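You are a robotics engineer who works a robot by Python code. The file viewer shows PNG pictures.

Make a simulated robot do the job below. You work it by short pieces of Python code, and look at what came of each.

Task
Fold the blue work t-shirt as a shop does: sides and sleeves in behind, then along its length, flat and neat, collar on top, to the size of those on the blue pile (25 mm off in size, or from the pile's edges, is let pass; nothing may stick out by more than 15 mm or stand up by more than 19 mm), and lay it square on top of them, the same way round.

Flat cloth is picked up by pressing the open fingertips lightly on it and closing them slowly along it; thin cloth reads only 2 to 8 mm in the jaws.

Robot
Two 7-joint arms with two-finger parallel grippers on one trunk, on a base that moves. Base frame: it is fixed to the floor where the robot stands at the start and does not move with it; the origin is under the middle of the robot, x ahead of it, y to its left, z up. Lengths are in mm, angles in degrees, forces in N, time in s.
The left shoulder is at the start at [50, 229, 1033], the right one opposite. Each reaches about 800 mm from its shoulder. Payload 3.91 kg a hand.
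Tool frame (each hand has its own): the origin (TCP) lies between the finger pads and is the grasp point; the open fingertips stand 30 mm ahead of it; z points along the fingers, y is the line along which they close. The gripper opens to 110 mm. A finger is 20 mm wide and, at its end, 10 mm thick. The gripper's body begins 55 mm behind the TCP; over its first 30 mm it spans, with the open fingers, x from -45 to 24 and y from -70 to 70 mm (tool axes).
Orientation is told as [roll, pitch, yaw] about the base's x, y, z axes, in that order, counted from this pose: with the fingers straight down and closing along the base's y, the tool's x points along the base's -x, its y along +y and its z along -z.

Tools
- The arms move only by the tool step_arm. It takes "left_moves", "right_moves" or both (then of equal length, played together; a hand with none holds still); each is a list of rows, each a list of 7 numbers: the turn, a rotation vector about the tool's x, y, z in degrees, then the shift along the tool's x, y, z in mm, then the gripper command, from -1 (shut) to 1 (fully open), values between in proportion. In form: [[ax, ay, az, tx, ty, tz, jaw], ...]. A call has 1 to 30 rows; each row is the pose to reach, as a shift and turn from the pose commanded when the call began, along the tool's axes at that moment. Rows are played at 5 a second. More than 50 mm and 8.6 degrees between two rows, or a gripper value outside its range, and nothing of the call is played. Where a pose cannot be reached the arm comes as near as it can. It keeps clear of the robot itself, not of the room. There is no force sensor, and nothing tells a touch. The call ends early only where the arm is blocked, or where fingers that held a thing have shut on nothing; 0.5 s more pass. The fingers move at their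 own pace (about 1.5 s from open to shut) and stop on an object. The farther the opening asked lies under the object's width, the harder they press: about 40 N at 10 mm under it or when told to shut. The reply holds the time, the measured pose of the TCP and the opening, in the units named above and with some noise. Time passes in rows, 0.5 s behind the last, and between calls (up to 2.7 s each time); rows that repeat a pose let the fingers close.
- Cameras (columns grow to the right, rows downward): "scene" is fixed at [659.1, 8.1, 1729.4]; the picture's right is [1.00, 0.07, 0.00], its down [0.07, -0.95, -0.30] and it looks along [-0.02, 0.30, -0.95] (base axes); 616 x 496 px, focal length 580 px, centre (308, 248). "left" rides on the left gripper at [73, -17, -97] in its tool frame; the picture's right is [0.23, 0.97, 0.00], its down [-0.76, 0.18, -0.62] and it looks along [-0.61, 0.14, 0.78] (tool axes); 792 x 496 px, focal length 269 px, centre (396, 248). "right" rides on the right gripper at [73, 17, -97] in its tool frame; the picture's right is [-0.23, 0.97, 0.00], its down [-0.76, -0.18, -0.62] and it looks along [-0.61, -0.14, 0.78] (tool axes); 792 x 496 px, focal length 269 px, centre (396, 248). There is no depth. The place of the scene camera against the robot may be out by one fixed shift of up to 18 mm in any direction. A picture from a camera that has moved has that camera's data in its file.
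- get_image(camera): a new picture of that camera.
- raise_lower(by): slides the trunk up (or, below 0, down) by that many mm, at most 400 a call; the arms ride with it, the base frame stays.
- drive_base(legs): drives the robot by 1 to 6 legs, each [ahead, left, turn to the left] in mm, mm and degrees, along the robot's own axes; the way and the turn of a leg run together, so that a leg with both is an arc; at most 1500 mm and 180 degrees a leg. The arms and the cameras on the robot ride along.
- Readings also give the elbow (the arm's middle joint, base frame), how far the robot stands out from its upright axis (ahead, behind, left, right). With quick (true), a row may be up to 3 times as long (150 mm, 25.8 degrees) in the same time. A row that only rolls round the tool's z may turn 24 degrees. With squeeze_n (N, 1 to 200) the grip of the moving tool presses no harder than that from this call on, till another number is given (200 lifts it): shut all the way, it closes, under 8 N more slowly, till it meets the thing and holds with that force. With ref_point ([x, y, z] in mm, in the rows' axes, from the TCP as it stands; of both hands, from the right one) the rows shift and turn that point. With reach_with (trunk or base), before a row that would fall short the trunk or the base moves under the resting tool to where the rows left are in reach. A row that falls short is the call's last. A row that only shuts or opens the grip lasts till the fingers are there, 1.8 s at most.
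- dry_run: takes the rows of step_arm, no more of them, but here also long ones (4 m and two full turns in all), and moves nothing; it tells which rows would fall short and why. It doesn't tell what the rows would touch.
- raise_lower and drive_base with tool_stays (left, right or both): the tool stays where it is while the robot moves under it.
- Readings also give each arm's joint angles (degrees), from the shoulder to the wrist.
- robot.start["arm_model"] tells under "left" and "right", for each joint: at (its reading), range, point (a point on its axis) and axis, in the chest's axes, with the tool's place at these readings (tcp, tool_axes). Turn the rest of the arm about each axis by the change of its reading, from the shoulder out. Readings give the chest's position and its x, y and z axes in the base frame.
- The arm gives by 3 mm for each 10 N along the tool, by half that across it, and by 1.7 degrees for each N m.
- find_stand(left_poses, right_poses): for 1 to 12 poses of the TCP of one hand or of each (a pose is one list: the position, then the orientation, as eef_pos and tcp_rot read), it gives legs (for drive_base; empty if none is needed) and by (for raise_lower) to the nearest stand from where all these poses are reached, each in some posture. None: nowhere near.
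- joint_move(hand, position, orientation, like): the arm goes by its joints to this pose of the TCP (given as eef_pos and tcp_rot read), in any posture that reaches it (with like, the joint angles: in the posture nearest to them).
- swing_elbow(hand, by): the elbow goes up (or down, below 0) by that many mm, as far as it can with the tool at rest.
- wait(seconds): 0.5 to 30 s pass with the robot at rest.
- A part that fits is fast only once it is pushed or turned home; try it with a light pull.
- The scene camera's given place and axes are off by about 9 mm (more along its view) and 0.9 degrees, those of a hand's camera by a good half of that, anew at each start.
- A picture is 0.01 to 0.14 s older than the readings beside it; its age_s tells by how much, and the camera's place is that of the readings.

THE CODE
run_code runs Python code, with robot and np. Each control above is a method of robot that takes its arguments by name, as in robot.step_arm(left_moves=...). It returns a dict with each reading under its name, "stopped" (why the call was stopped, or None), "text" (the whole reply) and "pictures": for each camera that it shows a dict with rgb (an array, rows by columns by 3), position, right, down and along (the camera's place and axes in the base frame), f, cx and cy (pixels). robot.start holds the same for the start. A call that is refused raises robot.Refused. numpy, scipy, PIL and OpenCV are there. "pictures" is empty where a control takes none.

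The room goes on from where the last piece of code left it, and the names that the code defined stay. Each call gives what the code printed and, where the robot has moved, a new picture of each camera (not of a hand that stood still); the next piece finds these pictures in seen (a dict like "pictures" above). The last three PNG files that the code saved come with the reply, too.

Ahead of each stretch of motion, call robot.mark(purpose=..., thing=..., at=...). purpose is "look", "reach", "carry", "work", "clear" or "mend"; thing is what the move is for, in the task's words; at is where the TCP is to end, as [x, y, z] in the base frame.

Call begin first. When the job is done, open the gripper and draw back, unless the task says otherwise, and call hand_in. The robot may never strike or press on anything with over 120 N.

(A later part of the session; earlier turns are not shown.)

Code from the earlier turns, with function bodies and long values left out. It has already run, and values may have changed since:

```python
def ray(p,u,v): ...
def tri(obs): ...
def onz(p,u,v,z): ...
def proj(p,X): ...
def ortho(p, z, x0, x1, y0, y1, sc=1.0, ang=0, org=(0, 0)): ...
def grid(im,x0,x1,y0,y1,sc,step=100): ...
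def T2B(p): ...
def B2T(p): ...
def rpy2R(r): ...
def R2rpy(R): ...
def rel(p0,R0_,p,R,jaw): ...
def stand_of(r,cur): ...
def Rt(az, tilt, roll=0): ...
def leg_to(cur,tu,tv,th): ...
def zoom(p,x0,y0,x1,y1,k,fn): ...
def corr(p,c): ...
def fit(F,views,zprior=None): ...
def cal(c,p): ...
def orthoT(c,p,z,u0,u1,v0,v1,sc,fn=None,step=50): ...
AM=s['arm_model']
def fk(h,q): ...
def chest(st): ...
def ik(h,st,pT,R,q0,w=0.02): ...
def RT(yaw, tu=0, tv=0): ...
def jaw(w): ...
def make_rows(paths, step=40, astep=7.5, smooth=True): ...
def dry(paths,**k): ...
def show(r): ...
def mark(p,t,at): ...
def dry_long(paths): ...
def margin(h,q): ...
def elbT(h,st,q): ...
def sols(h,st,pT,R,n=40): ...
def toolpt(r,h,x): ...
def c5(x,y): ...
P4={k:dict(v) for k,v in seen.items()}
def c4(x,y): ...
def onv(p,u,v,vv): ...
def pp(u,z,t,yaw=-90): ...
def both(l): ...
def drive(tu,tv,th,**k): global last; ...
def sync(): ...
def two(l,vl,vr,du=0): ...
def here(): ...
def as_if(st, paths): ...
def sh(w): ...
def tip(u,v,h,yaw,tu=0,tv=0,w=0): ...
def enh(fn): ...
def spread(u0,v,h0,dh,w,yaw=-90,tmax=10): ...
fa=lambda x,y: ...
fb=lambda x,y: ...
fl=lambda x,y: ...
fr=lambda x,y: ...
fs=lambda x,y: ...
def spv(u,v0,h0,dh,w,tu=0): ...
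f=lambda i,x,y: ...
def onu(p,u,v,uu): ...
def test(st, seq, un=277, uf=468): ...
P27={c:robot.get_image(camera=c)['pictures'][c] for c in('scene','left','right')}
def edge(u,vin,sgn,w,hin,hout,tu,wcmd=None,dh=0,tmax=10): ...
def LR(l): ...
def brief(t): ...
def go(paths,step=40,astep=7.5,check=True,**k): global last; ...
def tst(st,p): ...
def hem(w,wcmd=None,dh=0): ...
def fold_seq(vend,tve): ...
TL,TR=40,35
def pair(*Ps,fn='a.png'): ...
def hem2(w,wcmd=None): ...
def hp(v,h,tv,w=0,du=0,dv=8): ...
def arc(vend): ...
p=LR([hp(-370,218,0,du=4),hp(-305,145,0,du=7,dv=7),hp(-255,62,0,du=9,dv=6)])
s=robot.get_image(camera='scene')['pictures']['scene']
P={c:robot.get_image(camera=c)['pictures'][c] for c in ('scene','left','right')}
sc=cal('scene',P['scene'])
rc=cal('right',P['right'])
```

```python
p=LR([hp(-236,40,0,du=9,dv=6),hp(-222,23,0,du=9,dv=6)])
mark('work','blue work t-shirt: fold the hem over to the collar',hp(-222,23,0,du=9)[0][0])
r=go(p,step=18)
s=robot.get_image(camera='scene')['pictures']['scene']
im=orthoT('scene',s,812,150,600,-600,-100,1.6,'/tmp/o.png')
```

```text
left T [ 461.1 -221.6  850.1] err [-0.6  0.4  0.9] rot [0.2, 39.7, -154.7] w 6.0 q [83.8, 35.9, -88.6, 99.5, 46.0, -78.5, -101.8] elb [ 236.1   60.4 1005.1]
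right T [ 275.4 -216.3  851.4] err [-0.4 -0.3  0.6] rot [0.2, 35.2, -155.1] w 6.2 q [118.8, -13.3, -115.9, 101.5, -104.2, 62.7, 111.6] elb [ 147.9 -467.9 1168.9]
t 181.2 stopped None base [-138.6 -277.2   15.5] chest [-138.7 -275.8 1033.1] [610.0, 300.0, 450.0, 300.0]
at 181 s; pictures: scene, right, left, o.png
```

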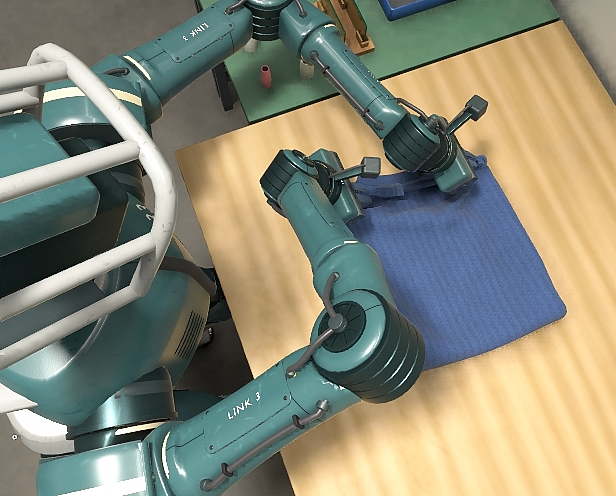

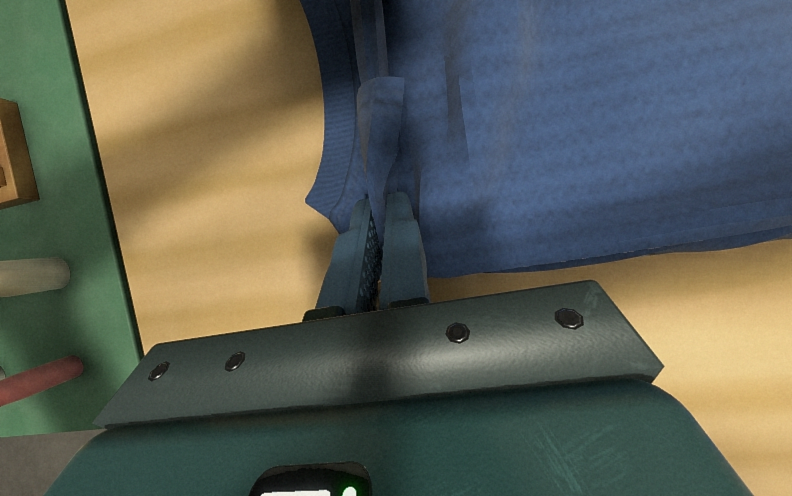

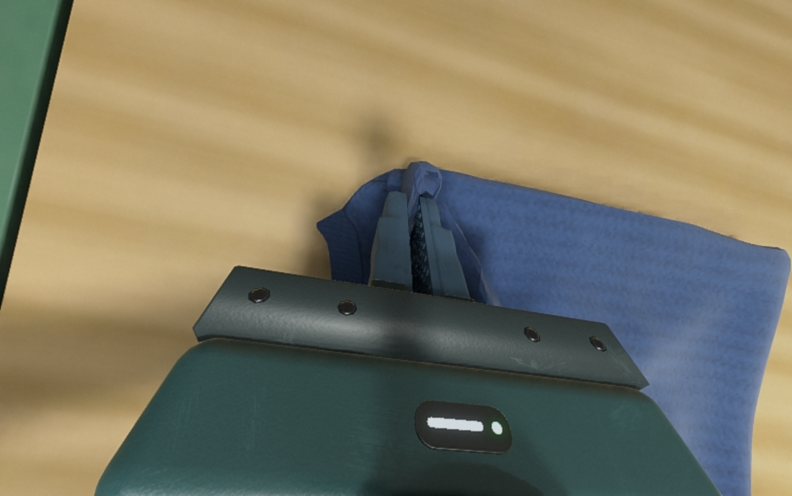

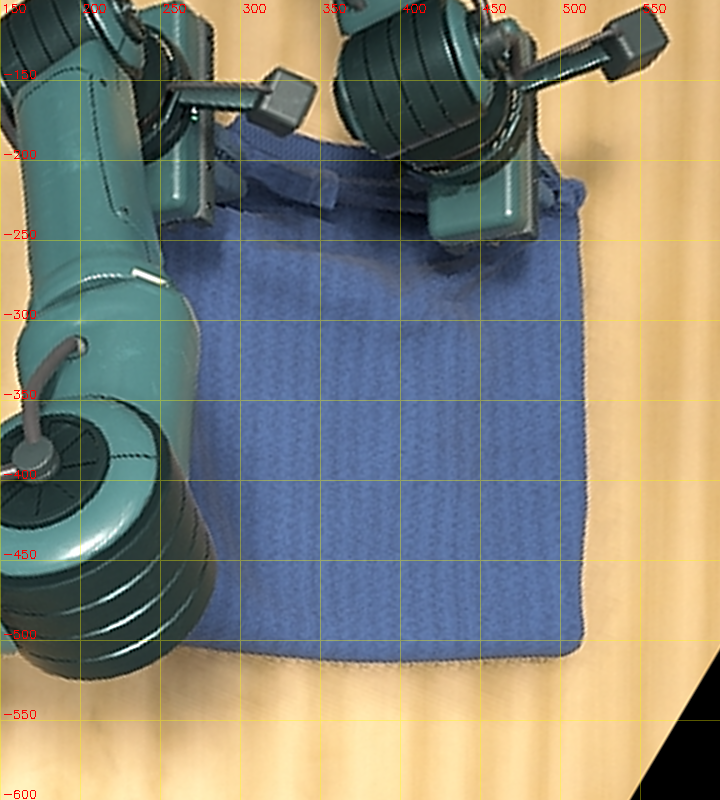

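```python
def hq(v,h,w=0,tv=0): 
    f=np.clip((v+470)/215,0,1)
    return hp(v,h,tv,w,du=3+6*f,dv=8-2*f)
pa=[hq(-255,72),hq(-310,150),hq(-385,225),hq(-458,266),hq(-466,245),hq(-466,222)]
pb=[hq(-420,188),hq(-350,124),hq(-290,66),hq(-253,23)]
print(tst(None,LR(pa+pb)))
rows,_=make_rows(LR(pa),40,7.5);print(len(rows['left']))
print(brief(robot.dry_run(**{h+'_moves':v for h,v in rows.items()})['text']))
```

```text
every row is in reach
13
every row is in reach
at 181 s; pictures: scene
```

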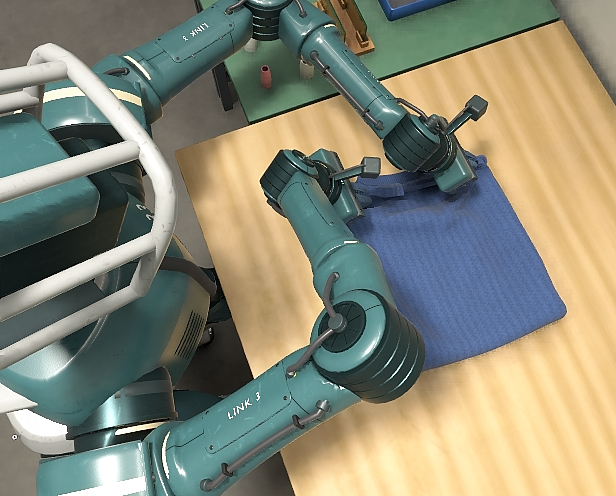

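```python
import os
def haspic(x): return isinstance(x,dict) and 'rgb' in x
for k,v in list(globals().items()):
    if haspic(v): print(k,B2T(v['position']).round(0))
    elif isinstance(v,dict):
        for kk,vv in v.items():
            if haspic(vv): print(k,kk,B2T(vv['position']).round(0))
    elif isinstance(v,list) and v and (haspic(v[0])): print(k,len(v))
print(sorted(os.listdir('/tmp'))[:80], os.listdir('.')[:80])
```

```text
seen scene [  51. -513. 1729.]
seen right [ 279. -233.  973.]
seen left [ 456. -205.  971.]
s [  51. -513. 1729.]
P0 scene [  51. -513. 1729.]
P0 right [-221. -438. 1241.]
P0 left [-215. -157. 1197.]
S [  51. -513. 1729.]
R0 [-221. -438. 1241.]
L0 [-215. -157. 1197.]
P1 scene [  51. -513. 1729.]
P1 right [ 191. -435. 1241.]
P1 left [  77. -179. 1197.]
P2 scene [  51. -513. 1729.]
P2 right [ 233. -656. 1084.]
P2 left [ 221.  -27. 1084.]
R1c [ 192. -431. 1236.]
R2c [ 237. -658. 1079.]
L2c [ 214.  -22. 1091.]
P3 scene [  51. -513. 1729.]
P3 right [ 227. -653.  931.]
P3 left [219. -27. 930.]
P4 scene [  51. -513. 1729.]
P4 right [ 204. -656. 1182.]
P4 left [ 183.  -24. 1170.]
R4c [ 209. -658. 1178.]
R3c [ 231. -655.  926.]
P5 scene [  51. -513. 1729.]
P5 right [  93. -653. 1169.]
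P5 left [  60.  -21. 1157.]
P6 scene [  51. -513. 1729.]
P6 right [ 484. -657.  975.]
P6 left [451. -24. 975.]
P7 scene [  51. -513. 1729.]
P7 right [ 488. -656. 1021.]
P7 left [ 455.  -25. 1018.]
P8 scene [  51. -513. 1729.]
P8 left [  50. -149. 1029.]
P8 right [ 156. -642. 1030.]
P9 scene [  51. -513. 1729.]
P9 right [ 323. -645.  964.]
P9 left [ 322. -141. 1018.]
P10 scene [  51. -513. 1729.]
P10 right [ 346. -644.  942.]
P10 left [ 363. -142.  943.]
P11 scene [  51. -513. 1729.]
P11 left [ 366. -152. 1028.]
P11 right [ 328. -628. 1031.]
Sc [  68. -515. 1707.]
La [ 347. -137. 1011.]
Lb [ 355. -135.  944.]
P12 scene [  51. -513. 1729.]
P12 left [ 332. -140.  974.]
P13 scene [  51. -513. 1729.]
P13 left [ 245. -140. 1019.]
P14 scene [  51. -513. 1729.]
P14 left [ 362. -139.  937.]
P15 scene [  51. -513. 1729.]
P15 left [ 354. -141. 1004.]
Pa left [ 446. -717.  955.]
Pa right [ 270. -740.  954.]
P16 scene [  51. -513. 1729.]
P16 left [ 335. -140.  986.]
P17 scene [  51. -513. 1729.]
P17 left [ 257. -140. 1019.]
P17 right [ 317. -406. 1022.]
P18 scene [  51. -513. 1729.]
P18 left [275. -55. 935.]
P18 right [ 358. -312. 1019.]
Rc [ 361. -453. 1016.]
Lc [268. -47. 938.]
P19 scene [  51. -513. 1729.]
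P19 left [ 424. -195.  996.]
P19 right [ 357. -456. 1020.]
P20 scene [  51. -513. 1729.]
P20 left [ 457. -200.  981.]
P20 right [ 357. -456. 1020.]
P21 scene [  51. -513. 1729.]
P21 left [ 465. -226.  976.]
P21 right [ 357. -456. 1020.]
P22 scene [  51. -513. 1729.]
P23 scene [  51. -513. 1729.]
P23 left [ 445. -215.  968.]
P23 right [ 357. -456. 1020.]
P24 scene [  51. -513. 1729.]
P24 left [ 461. -183. 1032.]
P24 right [ 357. -456. 1020.]
P25 scene [  51. -513. 1729.]
P25 left [ 443. -194.  936.]
P25 right [ 357. -456. 1020.]
P26 scene [  51. -513. 1729.]
P26 left [ 416. -218. 1078.]
P26 right [ 357. -456. 1020.]
A17 [ 321. -403. 1017.]
A18 [ 362. -310. 1014.]
A19 [ 361. -453. 1016.]
P scene [  51. -513. 1729.]
P left [ 456. -237. 1010.]
P right [ 280. -266. 1012.]
P27 scene [  51. -513. 1729.]
P27 left [ 470. -683. 1055.]
P27 right [ 280. -732. 1045.]
L27 [ 471. -676. 1064.]
R5 [  98. -654. 1166.]
R27 [ 281. -736. 1040.]
Pb left [ 472. -702.  982.]
Pb right [ 285. -728.  971.]
sc [  68. -515. 1707.]
rc [ 281. -270. 1007.]
['a.png', 'b.png', 'c.png', 'left_now.png', 'o.png', 'right_now.png', 'scene_now.png'] ['now.json', '.link', 's_left.png', 'o_scene.png', '.new', 'a.png', '.mark', 'o_left.png', 'c.png', '.shown', 's_scene.png', 'printed.txt', 'pics', 'o_right.png', 's_right.png', 'b.png']
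at 181 s; pictures: none, as the robot has not moved
```

```python
orthoT('left',P27['left'],830,260,620,-1200,-760,2,'/tmp/a.png')
orthoT('right',P27['right'],830,260,620,-1200,-760,2,'/tmp/b.png')
orthoT('right',P4['right'],830,260,620,-1200,-760,2,'/tmp/c.png')
```

```text
at 181 s; pictures: a.png, b.png, c.png
```

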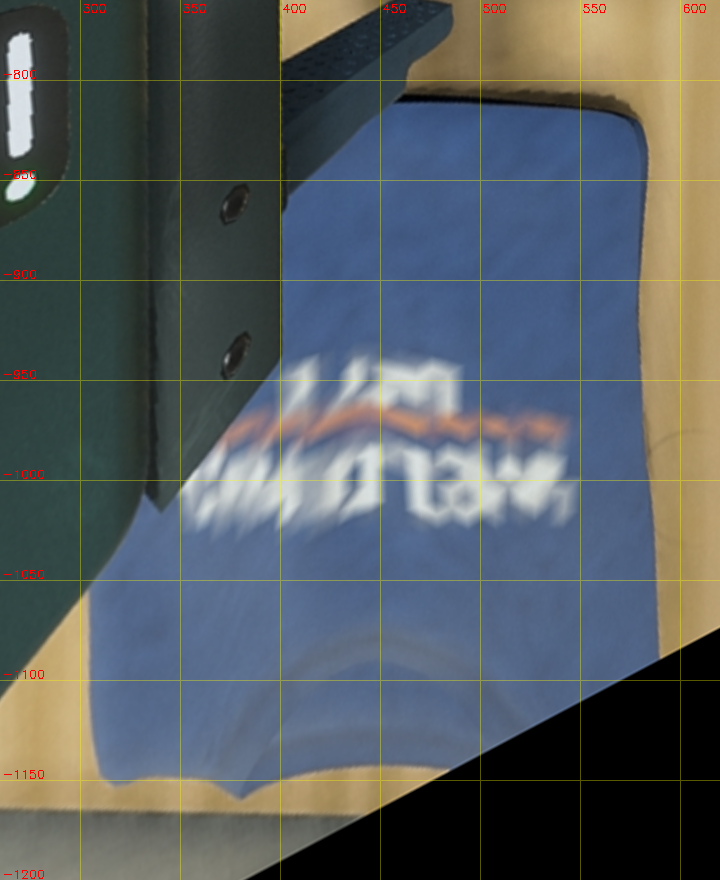

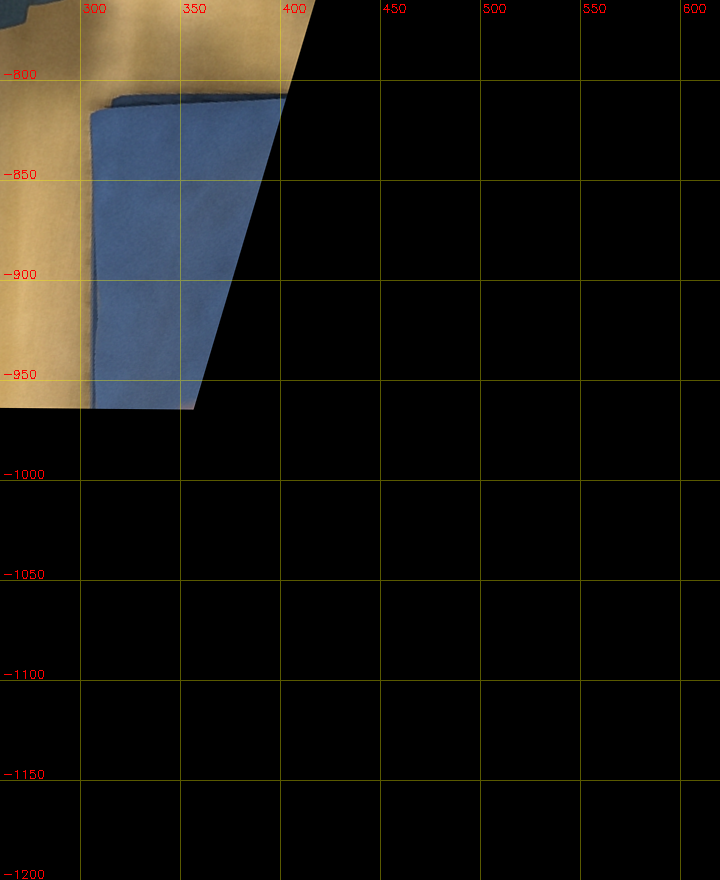

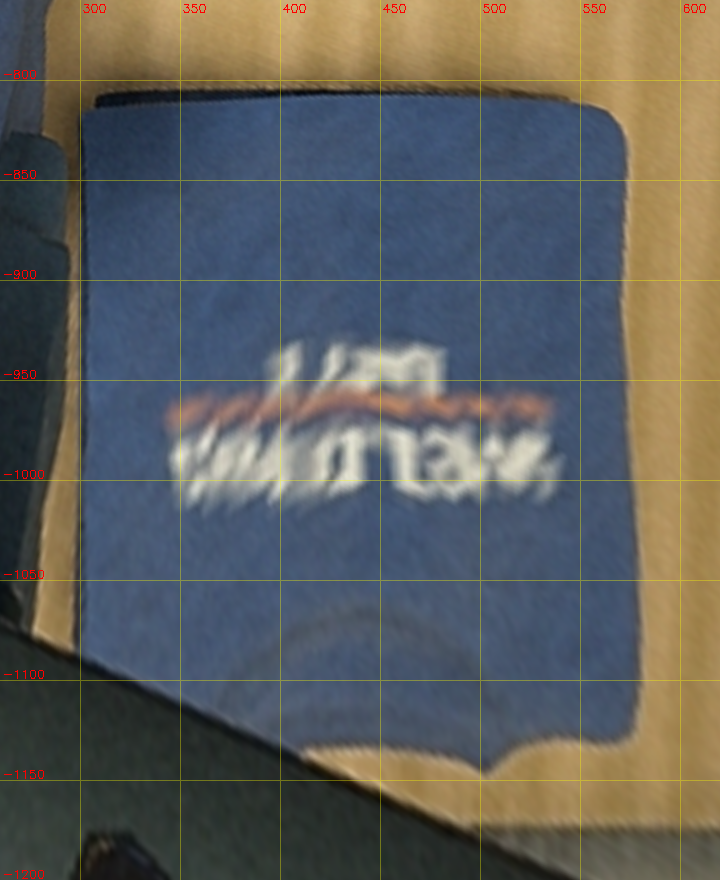

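```python
mark('mend','blue work t-shirt: lay the hem half 30 mm shorter',hq(-466,222)[0][0])
r=go(LR(pa),step=40)
s=robot.get_image(camera='scene')['pictures']['scene']
im=orthoT('scene',s,812,150,600,-600,-100,1.6,'/tmp/o.png')
```

```text
left T [ 455.  -466.  1048.4] err [-0.9 -0.   0.2] rot [0.1, 39.9, -154.8] w 6.0 q [105.6, -14.4, -80.6, 43.1, 59.6, -88.6, -114.8] elb [ 213.4 -201.7 1116. ]
right T [ 269.6 -458.  1050. ] err [-0.3  0.1  0.2] rot [0.1, 35.2, -155.0] w 6.0 q [137.7, 39.5, -107.7, 119.9, -84.7, 71.5, 70.1] elb [  11.9 -719.  1214.9]
t 184.4 stopped None base [-138.7 -277.1   15.5] chest [-138.7 -275.6 1033.4] [640.0, 300.0, 300.0, 480.0]
at 185 s; pictures: scene, right, left, o.png
```

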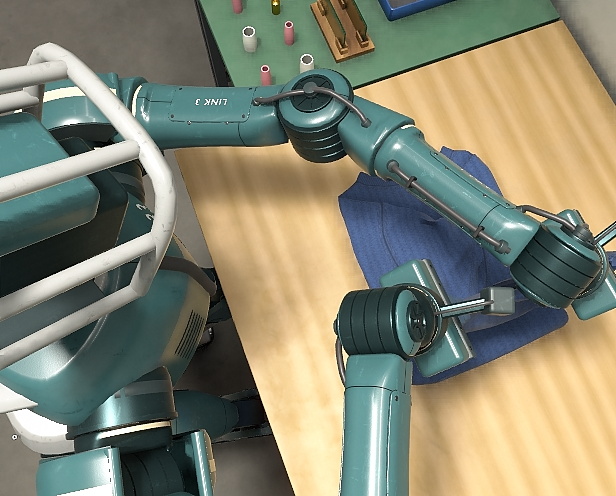

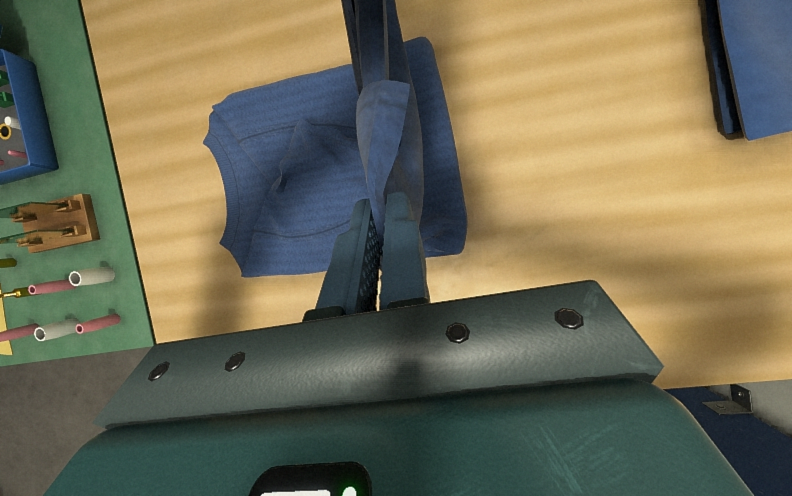

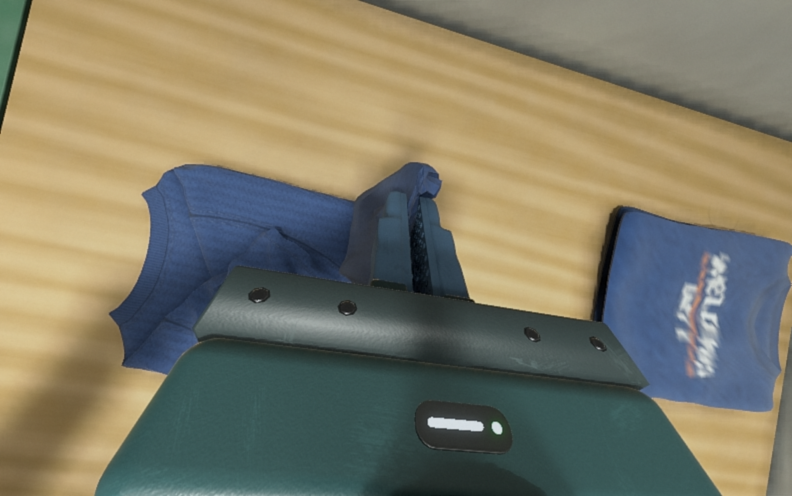

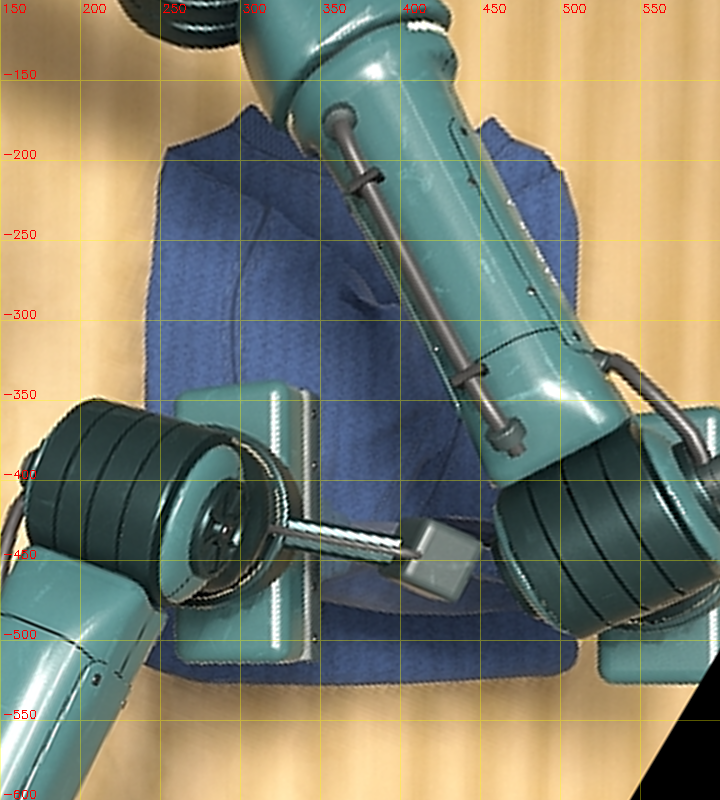

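```python
pb=[hq(-420,192),hq(-350,128),hq(-290,68),hq(-251,23)]
mark('work','blue work t-shirt: fold the hem over to the collar',pb[-1][0][0])
r=go(LR(pb),step=28)
s=robot.get_image(camera='scene')['pictures']['scene']
im=orthoT('scene',s,812,150,600,-600,-100,1.6,'/tmp/o.png')
```

```text
left T [ 461.2 -249.9  849.3] err [-0.5  1.1  0.1] rot [0.2, 39.8, -154.8] w 6.0 q [85.1, 31.0, -90.3, 96.6, 46.4, -78.9, -99.6] elb [ 245.2   34.8 1009.1]
right T [ 276.1 -244.7  851.1] err [0.3 0.3 0.3] rot [0.3, 35.2, -155.1] w 6.2 q [117.1, -7.5, -115.5, 106.3, -108.0, 64.5, 111.4] elb [ 152.8 -499.  1164.2]
t 188.1 stopped None base [-138.6 -277.2   15.5] chest [-138.7 -275.7 1032.5] [620.0, 300.0, 430.0, 300.0]
at 189 s; pictures: scene, right, left, o.png
```

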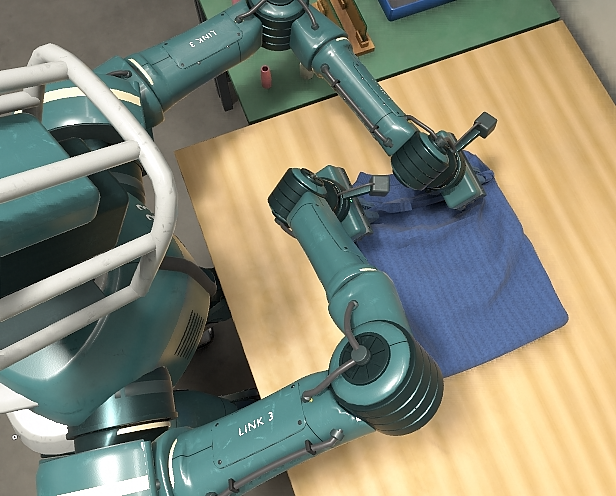

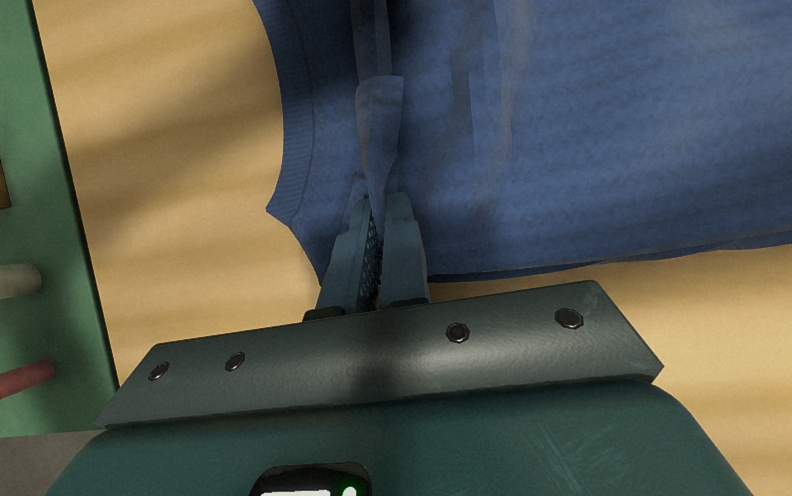

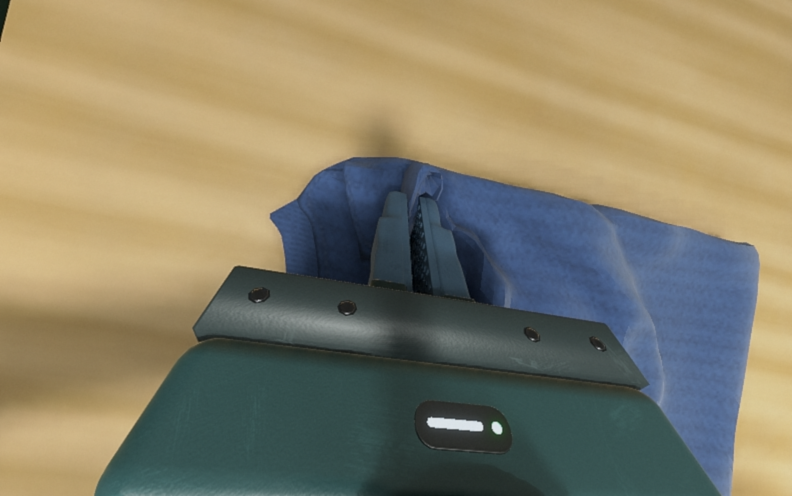

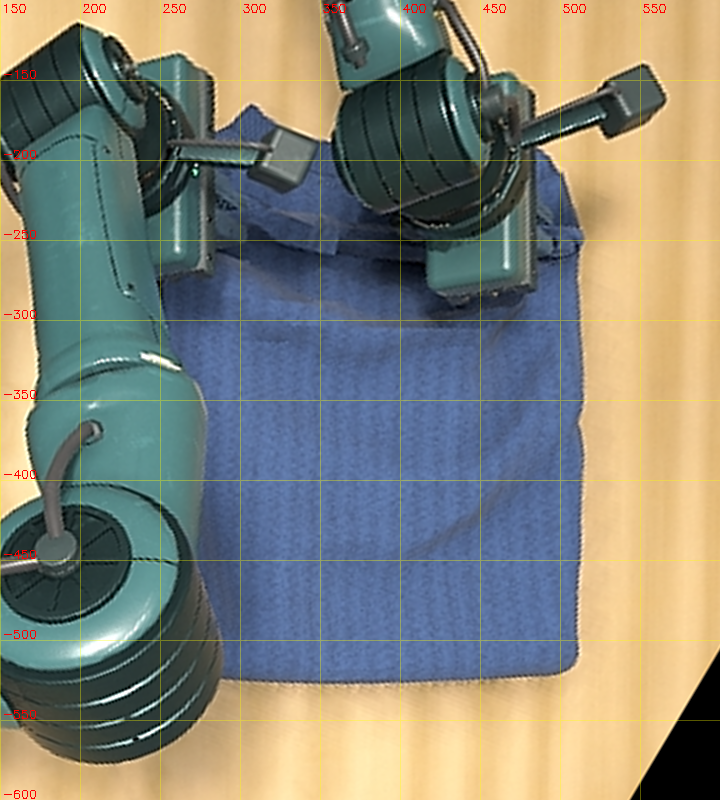

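```python
def ho(vf,h,w): # vf: face of the -v finger
    return (tip(481,vf+w/2,h,-180,TL,0,w),tip(293,vf+6+w/2,h,-180,TR,0,w))
mark('clear','blue work t-shirt: let go of the hem',ho(-254,22,58)[0][0])
r=go(LR([ho(-254,22,w) for w in (18,32,46,58)]))
s=robot.get_image(camera='scene')['pictures']['scene']
zoom(s,330,130,530,260,4,'/tmp/c.png')
```

```text
left T [ 461.8 -224.9  848.1] err [ 0.1  0.1 -0.1] rot [0.3, 39.8, -154.8] w 58.0 q [84.8, 35.4, -90.2, 99.2, 46.4, -77.6, -100.9] elb [ 236.9   57.8 1009. ]
right T [ 275.3 -218.5  850.4] err [-0.5  0.5  0.6] rot [0.3, 35.1, -155.0] w 58.0 q [116.0, -11.6, -114.0, 101.8, -106.4, 65.7, 110.6] elb [ 154.  -477.4 1156.1]
t 190.8 stopped None base [-138.6 -277.2   15.5] chest [-138.7 -275.6 1032.3] [620.0, 300.0, 450.0, 300.0]
at 191 s; pictures: scene, right, left, c.png
```

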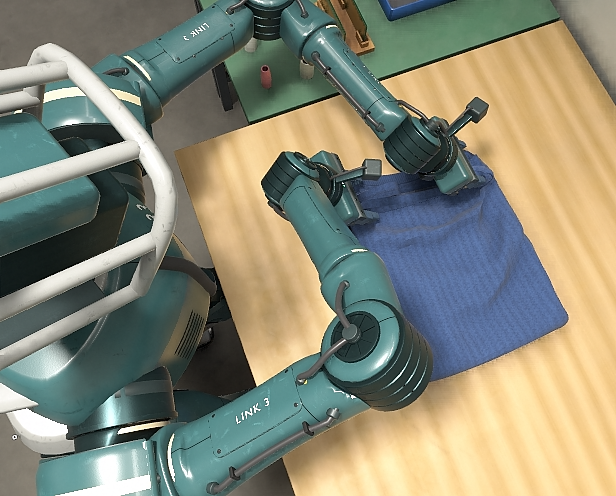

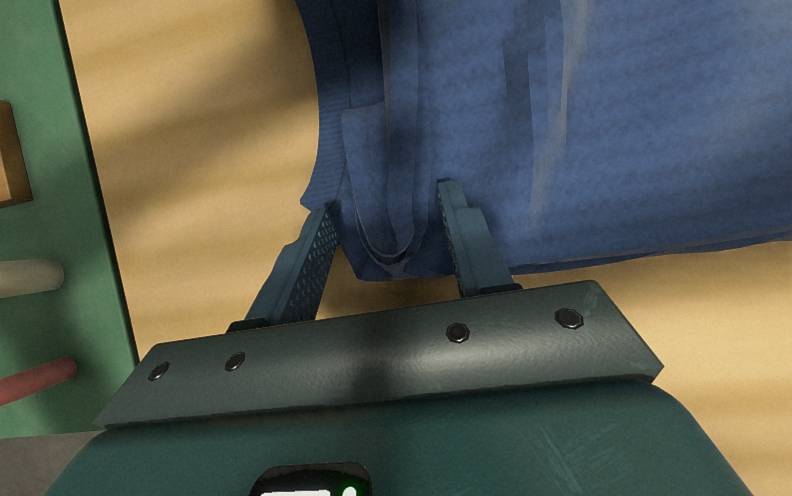

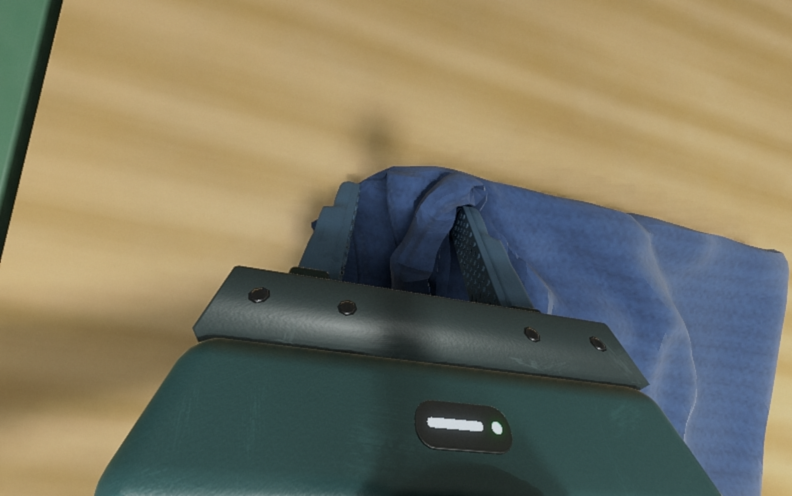

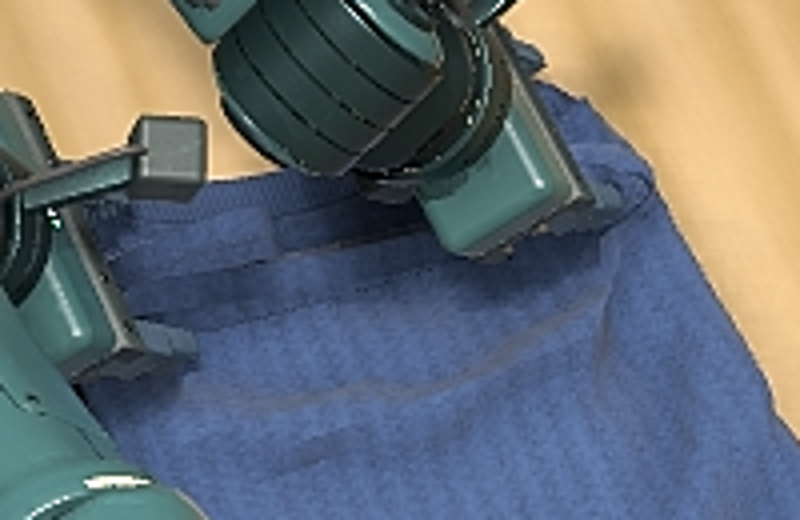

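```python
P={c:robot.get_image(camera=c)['pictures'][c] for c in ('scene','left','right')}
zoom(P['left'],330,140,560,320,4,'/tmp/b.png')
zoom(P['right'],280,0,520,300,3,'/tmp/a.png')
zoom(P['scene'],455,140,515,205,12,'/tmp/c.png')
lc=cal('left',P['left']);sc=cal('scene',P['scene'])
print(B2T(onz(lc,485,188,828)),B2T(onz(lc,450,173,828)),B2T(onz(lc,395,270,822)),B2T(onz(lc,466,208,830)))
```

```text
[ 504.6 -269.   828. ] [ 508.6 -246.3  828. ] [ 447.3 -225.4  822. ] [ 490.  -258.7  830. ]
at 191 s; pictures: b.png, a.png, c.png
```

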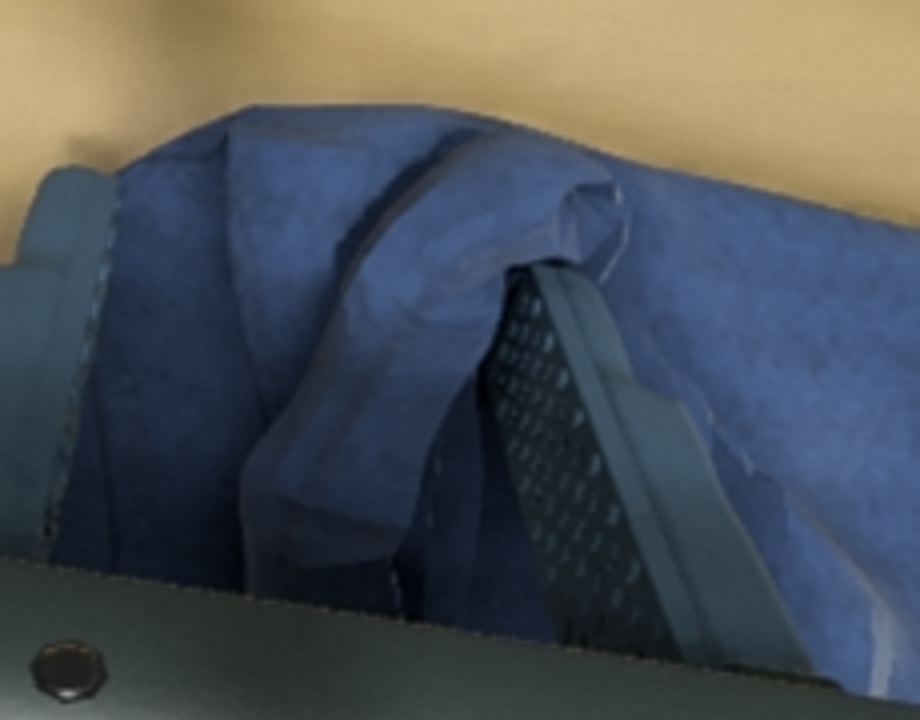

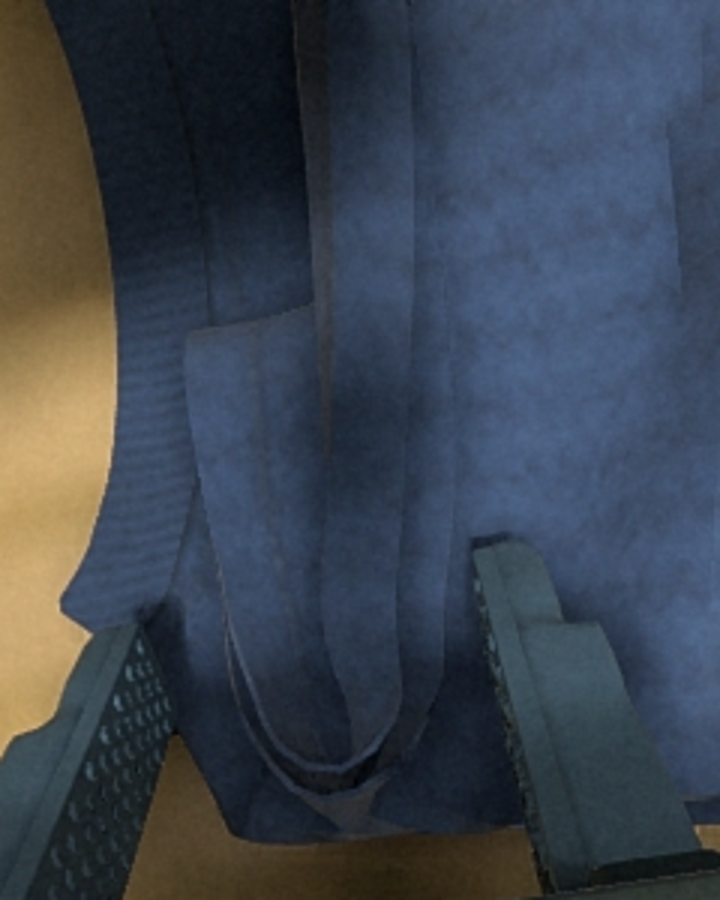

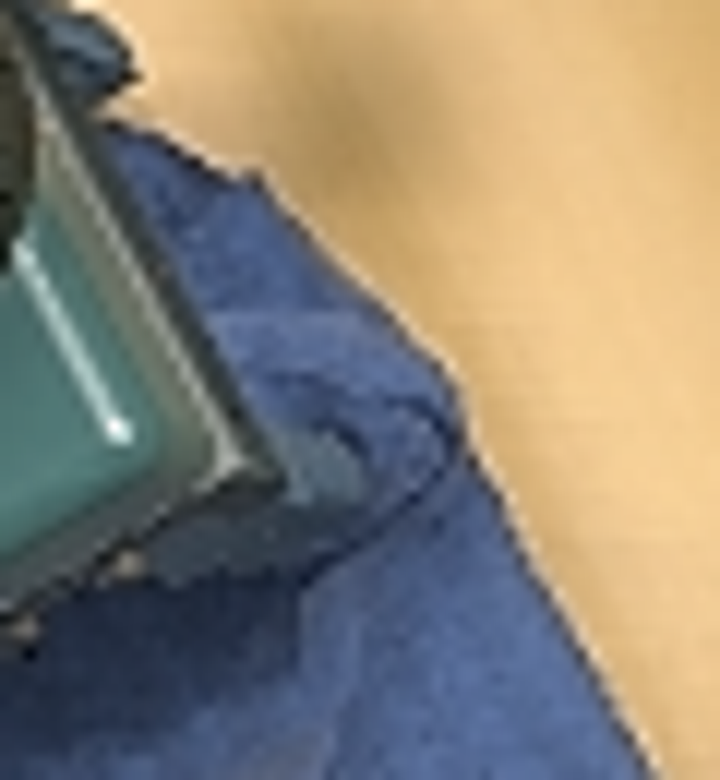

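```python
def hs(ul,ur,vf,h,w=58): return (tip(ul,vf+w/2,h,-180,TL,0,w),tip(ur,vf+6+w/2,h-0.5,-180,TR,0,w))
p=[hs(483,293,-250,19.5),hs(491,290,-232,18.5),hs(498,287,-214,18),hs(500,286,-200,19),hs(494,288,-200,40),hs(484,294,-225,80)]
print(tst(None,LR(p)))
mark('work','blue work t-shirt: brush the hem flat',p[3][0][0])
r=go(LR(p),step=12)
P={c:robot.get_image(camera=c)['pictures'][c] for c in ('scene','left','right')}
zoom(P['left'],250,120,560,320,3,'/tmp/b.png')
zoom(P['right'],260,0,520,300,3,'/tmp/a.png')
```

```text
every row is in reach
left T [ 464.6 -195.3  906.5] err [-0.1  0.7  0.3] rot [-0.3, 40.0, -155.1] w 58.0 q [90.8, 40.2, -87.7, 101.7, 53.0, -80.4, -106.3] elb [ 227.2   81.1 1038. ]
right T [ 276.5 -190.4  908.3] err [-0.3 -0.4  1. ] rot [0.3, 35.1, -154.9] w 58.0 q [116.9, -12.2, -104.4, 96.3, -101.2, 73.3, 102.8] elb [ 150.8 -472.5 1164. ]
t 194.2 stopped None base [-138.6 -277.2   15.5] chest [-138.5 -275.7 1033. ] [620.0, 300.0, 470.0, 300.0]
at 194 s; pictures: scene, right, left, b.png, a.png
```

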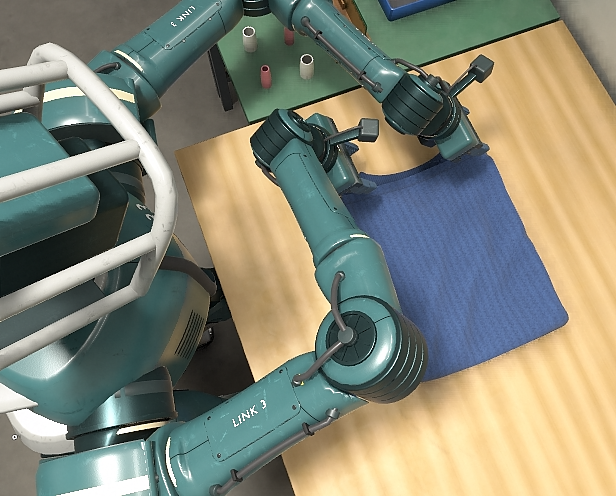

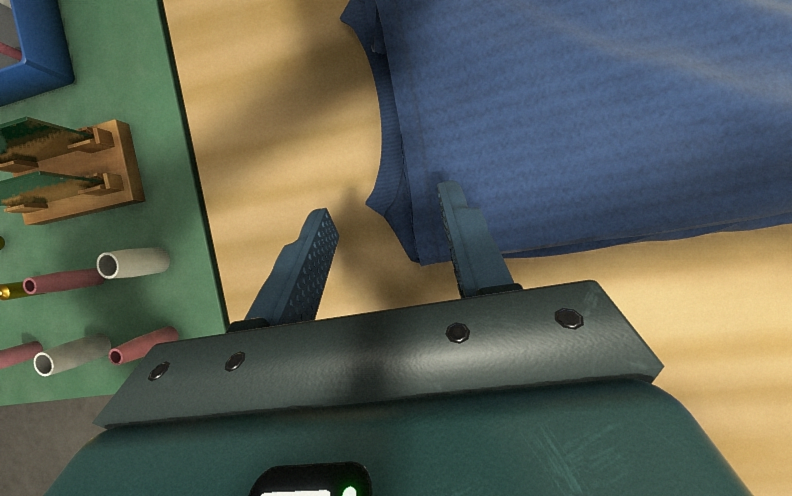

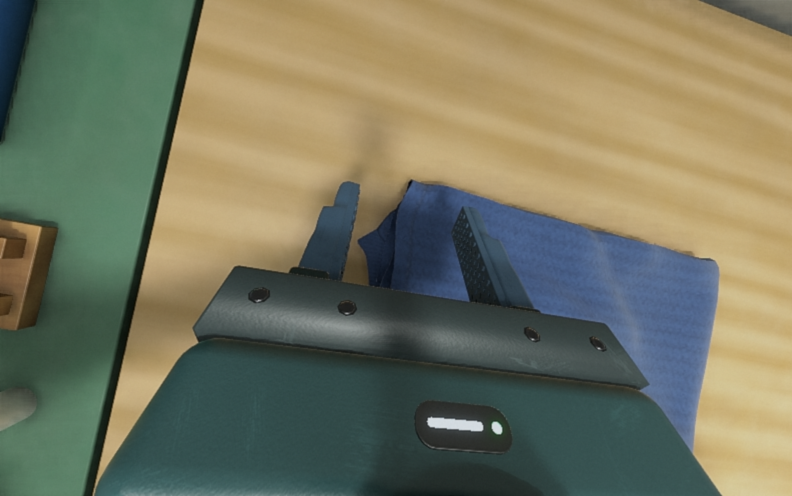

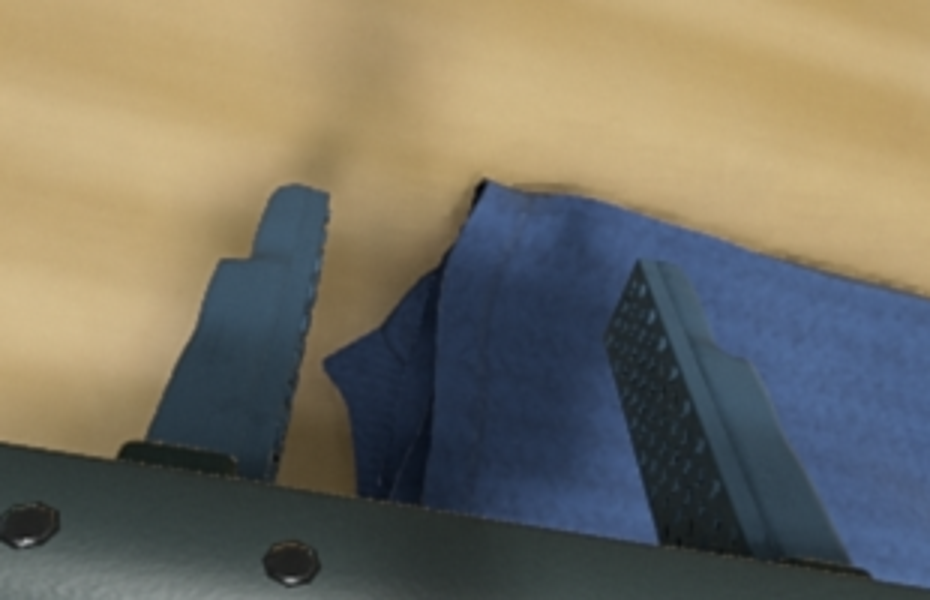

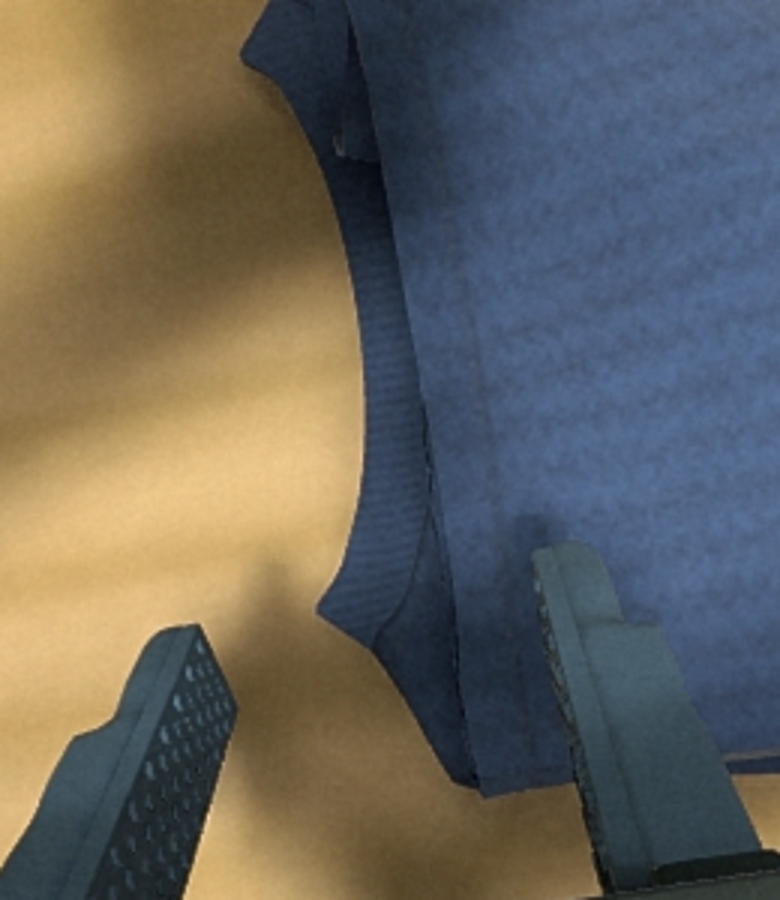

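```python
Q1=P
orthoT('left',P['left'],814,220,560,-560,-130,2,'/tmp/a.png')
orthoT('right',P['right'],814,220,560,-560,-130,2,'/tmp/b.png')
orthoT('scene',P['scene'],814,220,560,-560,-130,2,'/tmp/c.png')
```

```text
at 194 s; pictures: a.png, b.png, c.png
```

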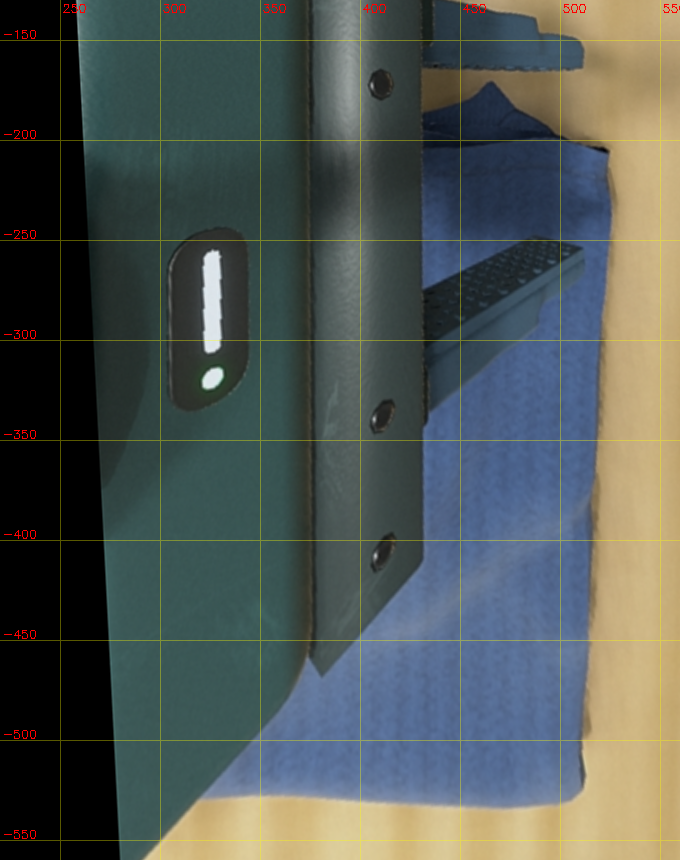

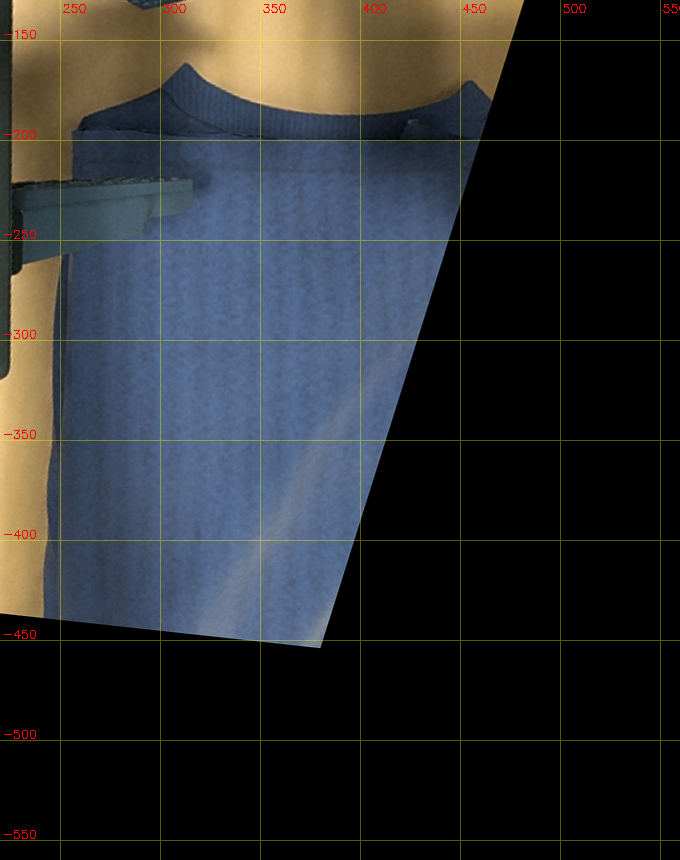

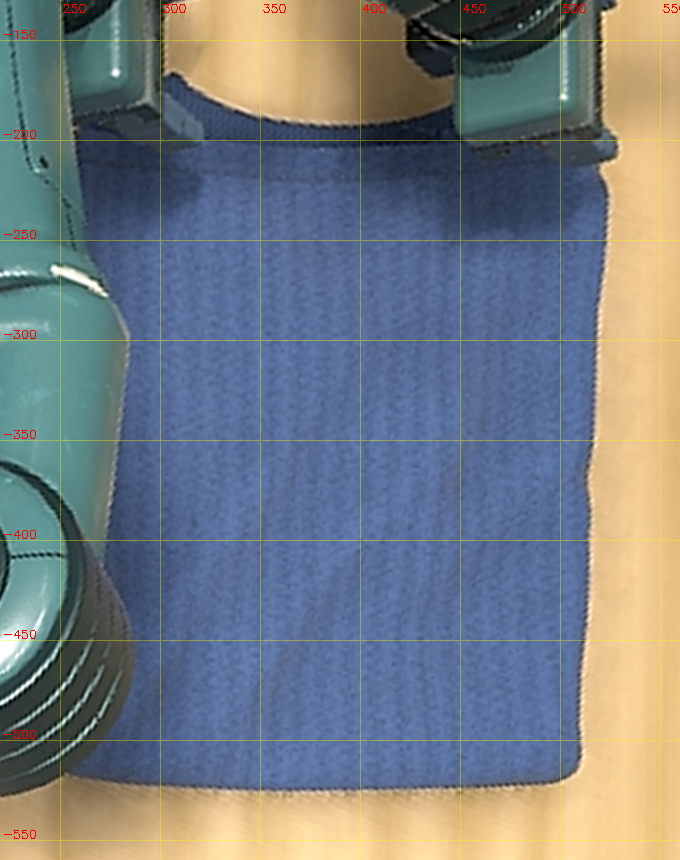

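```python
print(AM['right']['range'],AM['left']['range'])
def col(w,wcmd=None,dh=0,tm=12,hin=6.5): 
    return edge(490,-241,+1,w,hin,-3.2,TL,wcmd,dh,tmax=tm),edge(295,-235,+1,w,hin,-3.6,TR,wcmd,dh,tmax=tm)
def cp(v,h,tv,w=0,du=0,dv=6,tl=None,tr=None): return (tip(490+du,v,h,-180,tl or TL,tv,w),tip(295+du,v+dv,h,-180,tr or TR,tv,w))
seq=[col(66,dh=25),col(66),col(45),col(30),col(12,0),cp(-260,100,-10),cp(-400,370,-10)]
for st in (None,(-139,-240,-10,1033),(-139,-210,-10,1033),(-139,-276,0,1033)):
    print(st,tst(st,LR(seq)))
```

```text
[[-66.0, 170.0], [-23.0, 147.0], [-147.0, 147.0], [2.0, 144.0], [-164.0, 164.0], [-115.0, 115.0], [-172.0, 172.0]] [[-66.0, 170.0], [-23.0, 147.0], [-147.0, 147.0], [2.0, 144.0], [-164.0, 164.0], [-115.0, 115.0], [-172.0, 172.0]]
None every row is in reach
(-139, -240, -10, 1033) every row is in reach
(-139, -210, -10, 1033) left: row 7 (row 7: the arm is stretched; short by 20.0 mm and 0.0 degrees
(-139, -276, 0, 1033) left: row 7 (row 7: the arm would meet the robot's body; short by 18.0 mm and 0.0 degrees
at 194 s; pictures: scene
```

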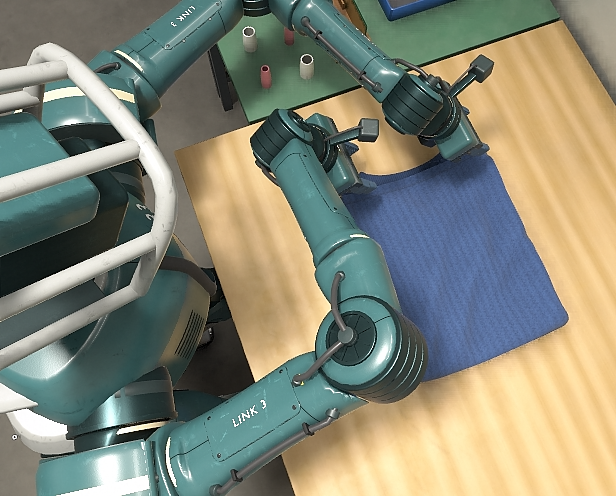

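```python
def lp(v,h,tv,w=0,du=0,tl=40,tr=35,dv=0): return (tip(539+du,v,h,-180,tl,tv,w),tip(344+du,v+dv,h,-180,tr,tv,w))
def lay(tv0=-12,tv1=-20,tl=40,tr=35,v0=-830):
    return [lp(v0,385,tv0,tl=tl,tr=tr),lp(v0-40,300,tv0,tl=tl,tr=tr),lp(-970,170,(tv0+tv1)/2,tl=tl,tr=tr),lp(-1078,52,tv1,tl=tl,tr=tr),lp(-1150,46,tv1,30,tl=tl,tr=tr),lp(-1100,130,tv1,30,tl=tl,tr=tr)]
for st in ((-120,-680,-50,1033),(-120,-680,-45,1033),(-125,-660,-40,1033),(-120,-700,-55,1033)):
    for a in ((-10,-15),(-12,-25),(0,-15)):
        print(st,a,tst(st,LR(lay(*a))))
```

```text
(-120, -680, -50, 1033) (-10, -15) right: row 1, 2 (row 1: the arm would meet the robot's body; short by 50.0 mm and 6.0 degrees
(-120, -680, -50, 1033) (-12, -25) right: row 1, 2 (row 1: the arm would meet the robot's body; short by 57.0 mm and 7.0 degrees
(-120, -680, -50, 1033) (0, -15) right: row 1 (row 1: the arm would meet the robot's body; short by 23.0 mm and 3.0 degrees
(-120, -680, -45, 1033) (-10, -15) left: row 5 (row 5: the arm is stretched; short by 23.0 mm and 0.0 degrees
(-120, -680, -45, 1033) (-12, -25) right: row 1 (row 1: the arm would meet the robot's body; short by 12.0 mm and 1.0 degrees
(-120, -680, -45, 1033) (0, -15) left: row 5 (row 5: the arm is stretched; short by 23.0 mm and 0.0 degrees
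(-125, -660, -40, 1033) (-10, -15) left: row 5, 6 (row 5: the arm is stretched; short by 71.0 mm and 0.0 degrees
(-125, -660, -40, 1033) (-12, -25) left: row 5, 6 (row 5: the arm is stretched; short by 40.0 mm and 0.0 degrees
(-125, -660, -40, 1033) (0, -15) left: row 5, 6 (row 5: the arm is stretched; short by 71.0 mm and 0.0 degrees
(-120, -700, -55, 1033) (-10, -15) right: row 1, 2 (row 1: the arm would meet the robot's body; short by 113.0 mm and 15.0 degrees
(-120, -700, -55, 1033) (-12, -25) right: row 1, 2 (row 1: the arm would meet the robot's body; short by 122.0 mm and 15.0 degrees
(-120, -700, -55, 1033) (0, -15) right: row 1, 2 (row 1: the arm would meet the other arm; short by 217.0 mm and 29.0 degrees
at 194 s; pictures: scene
```

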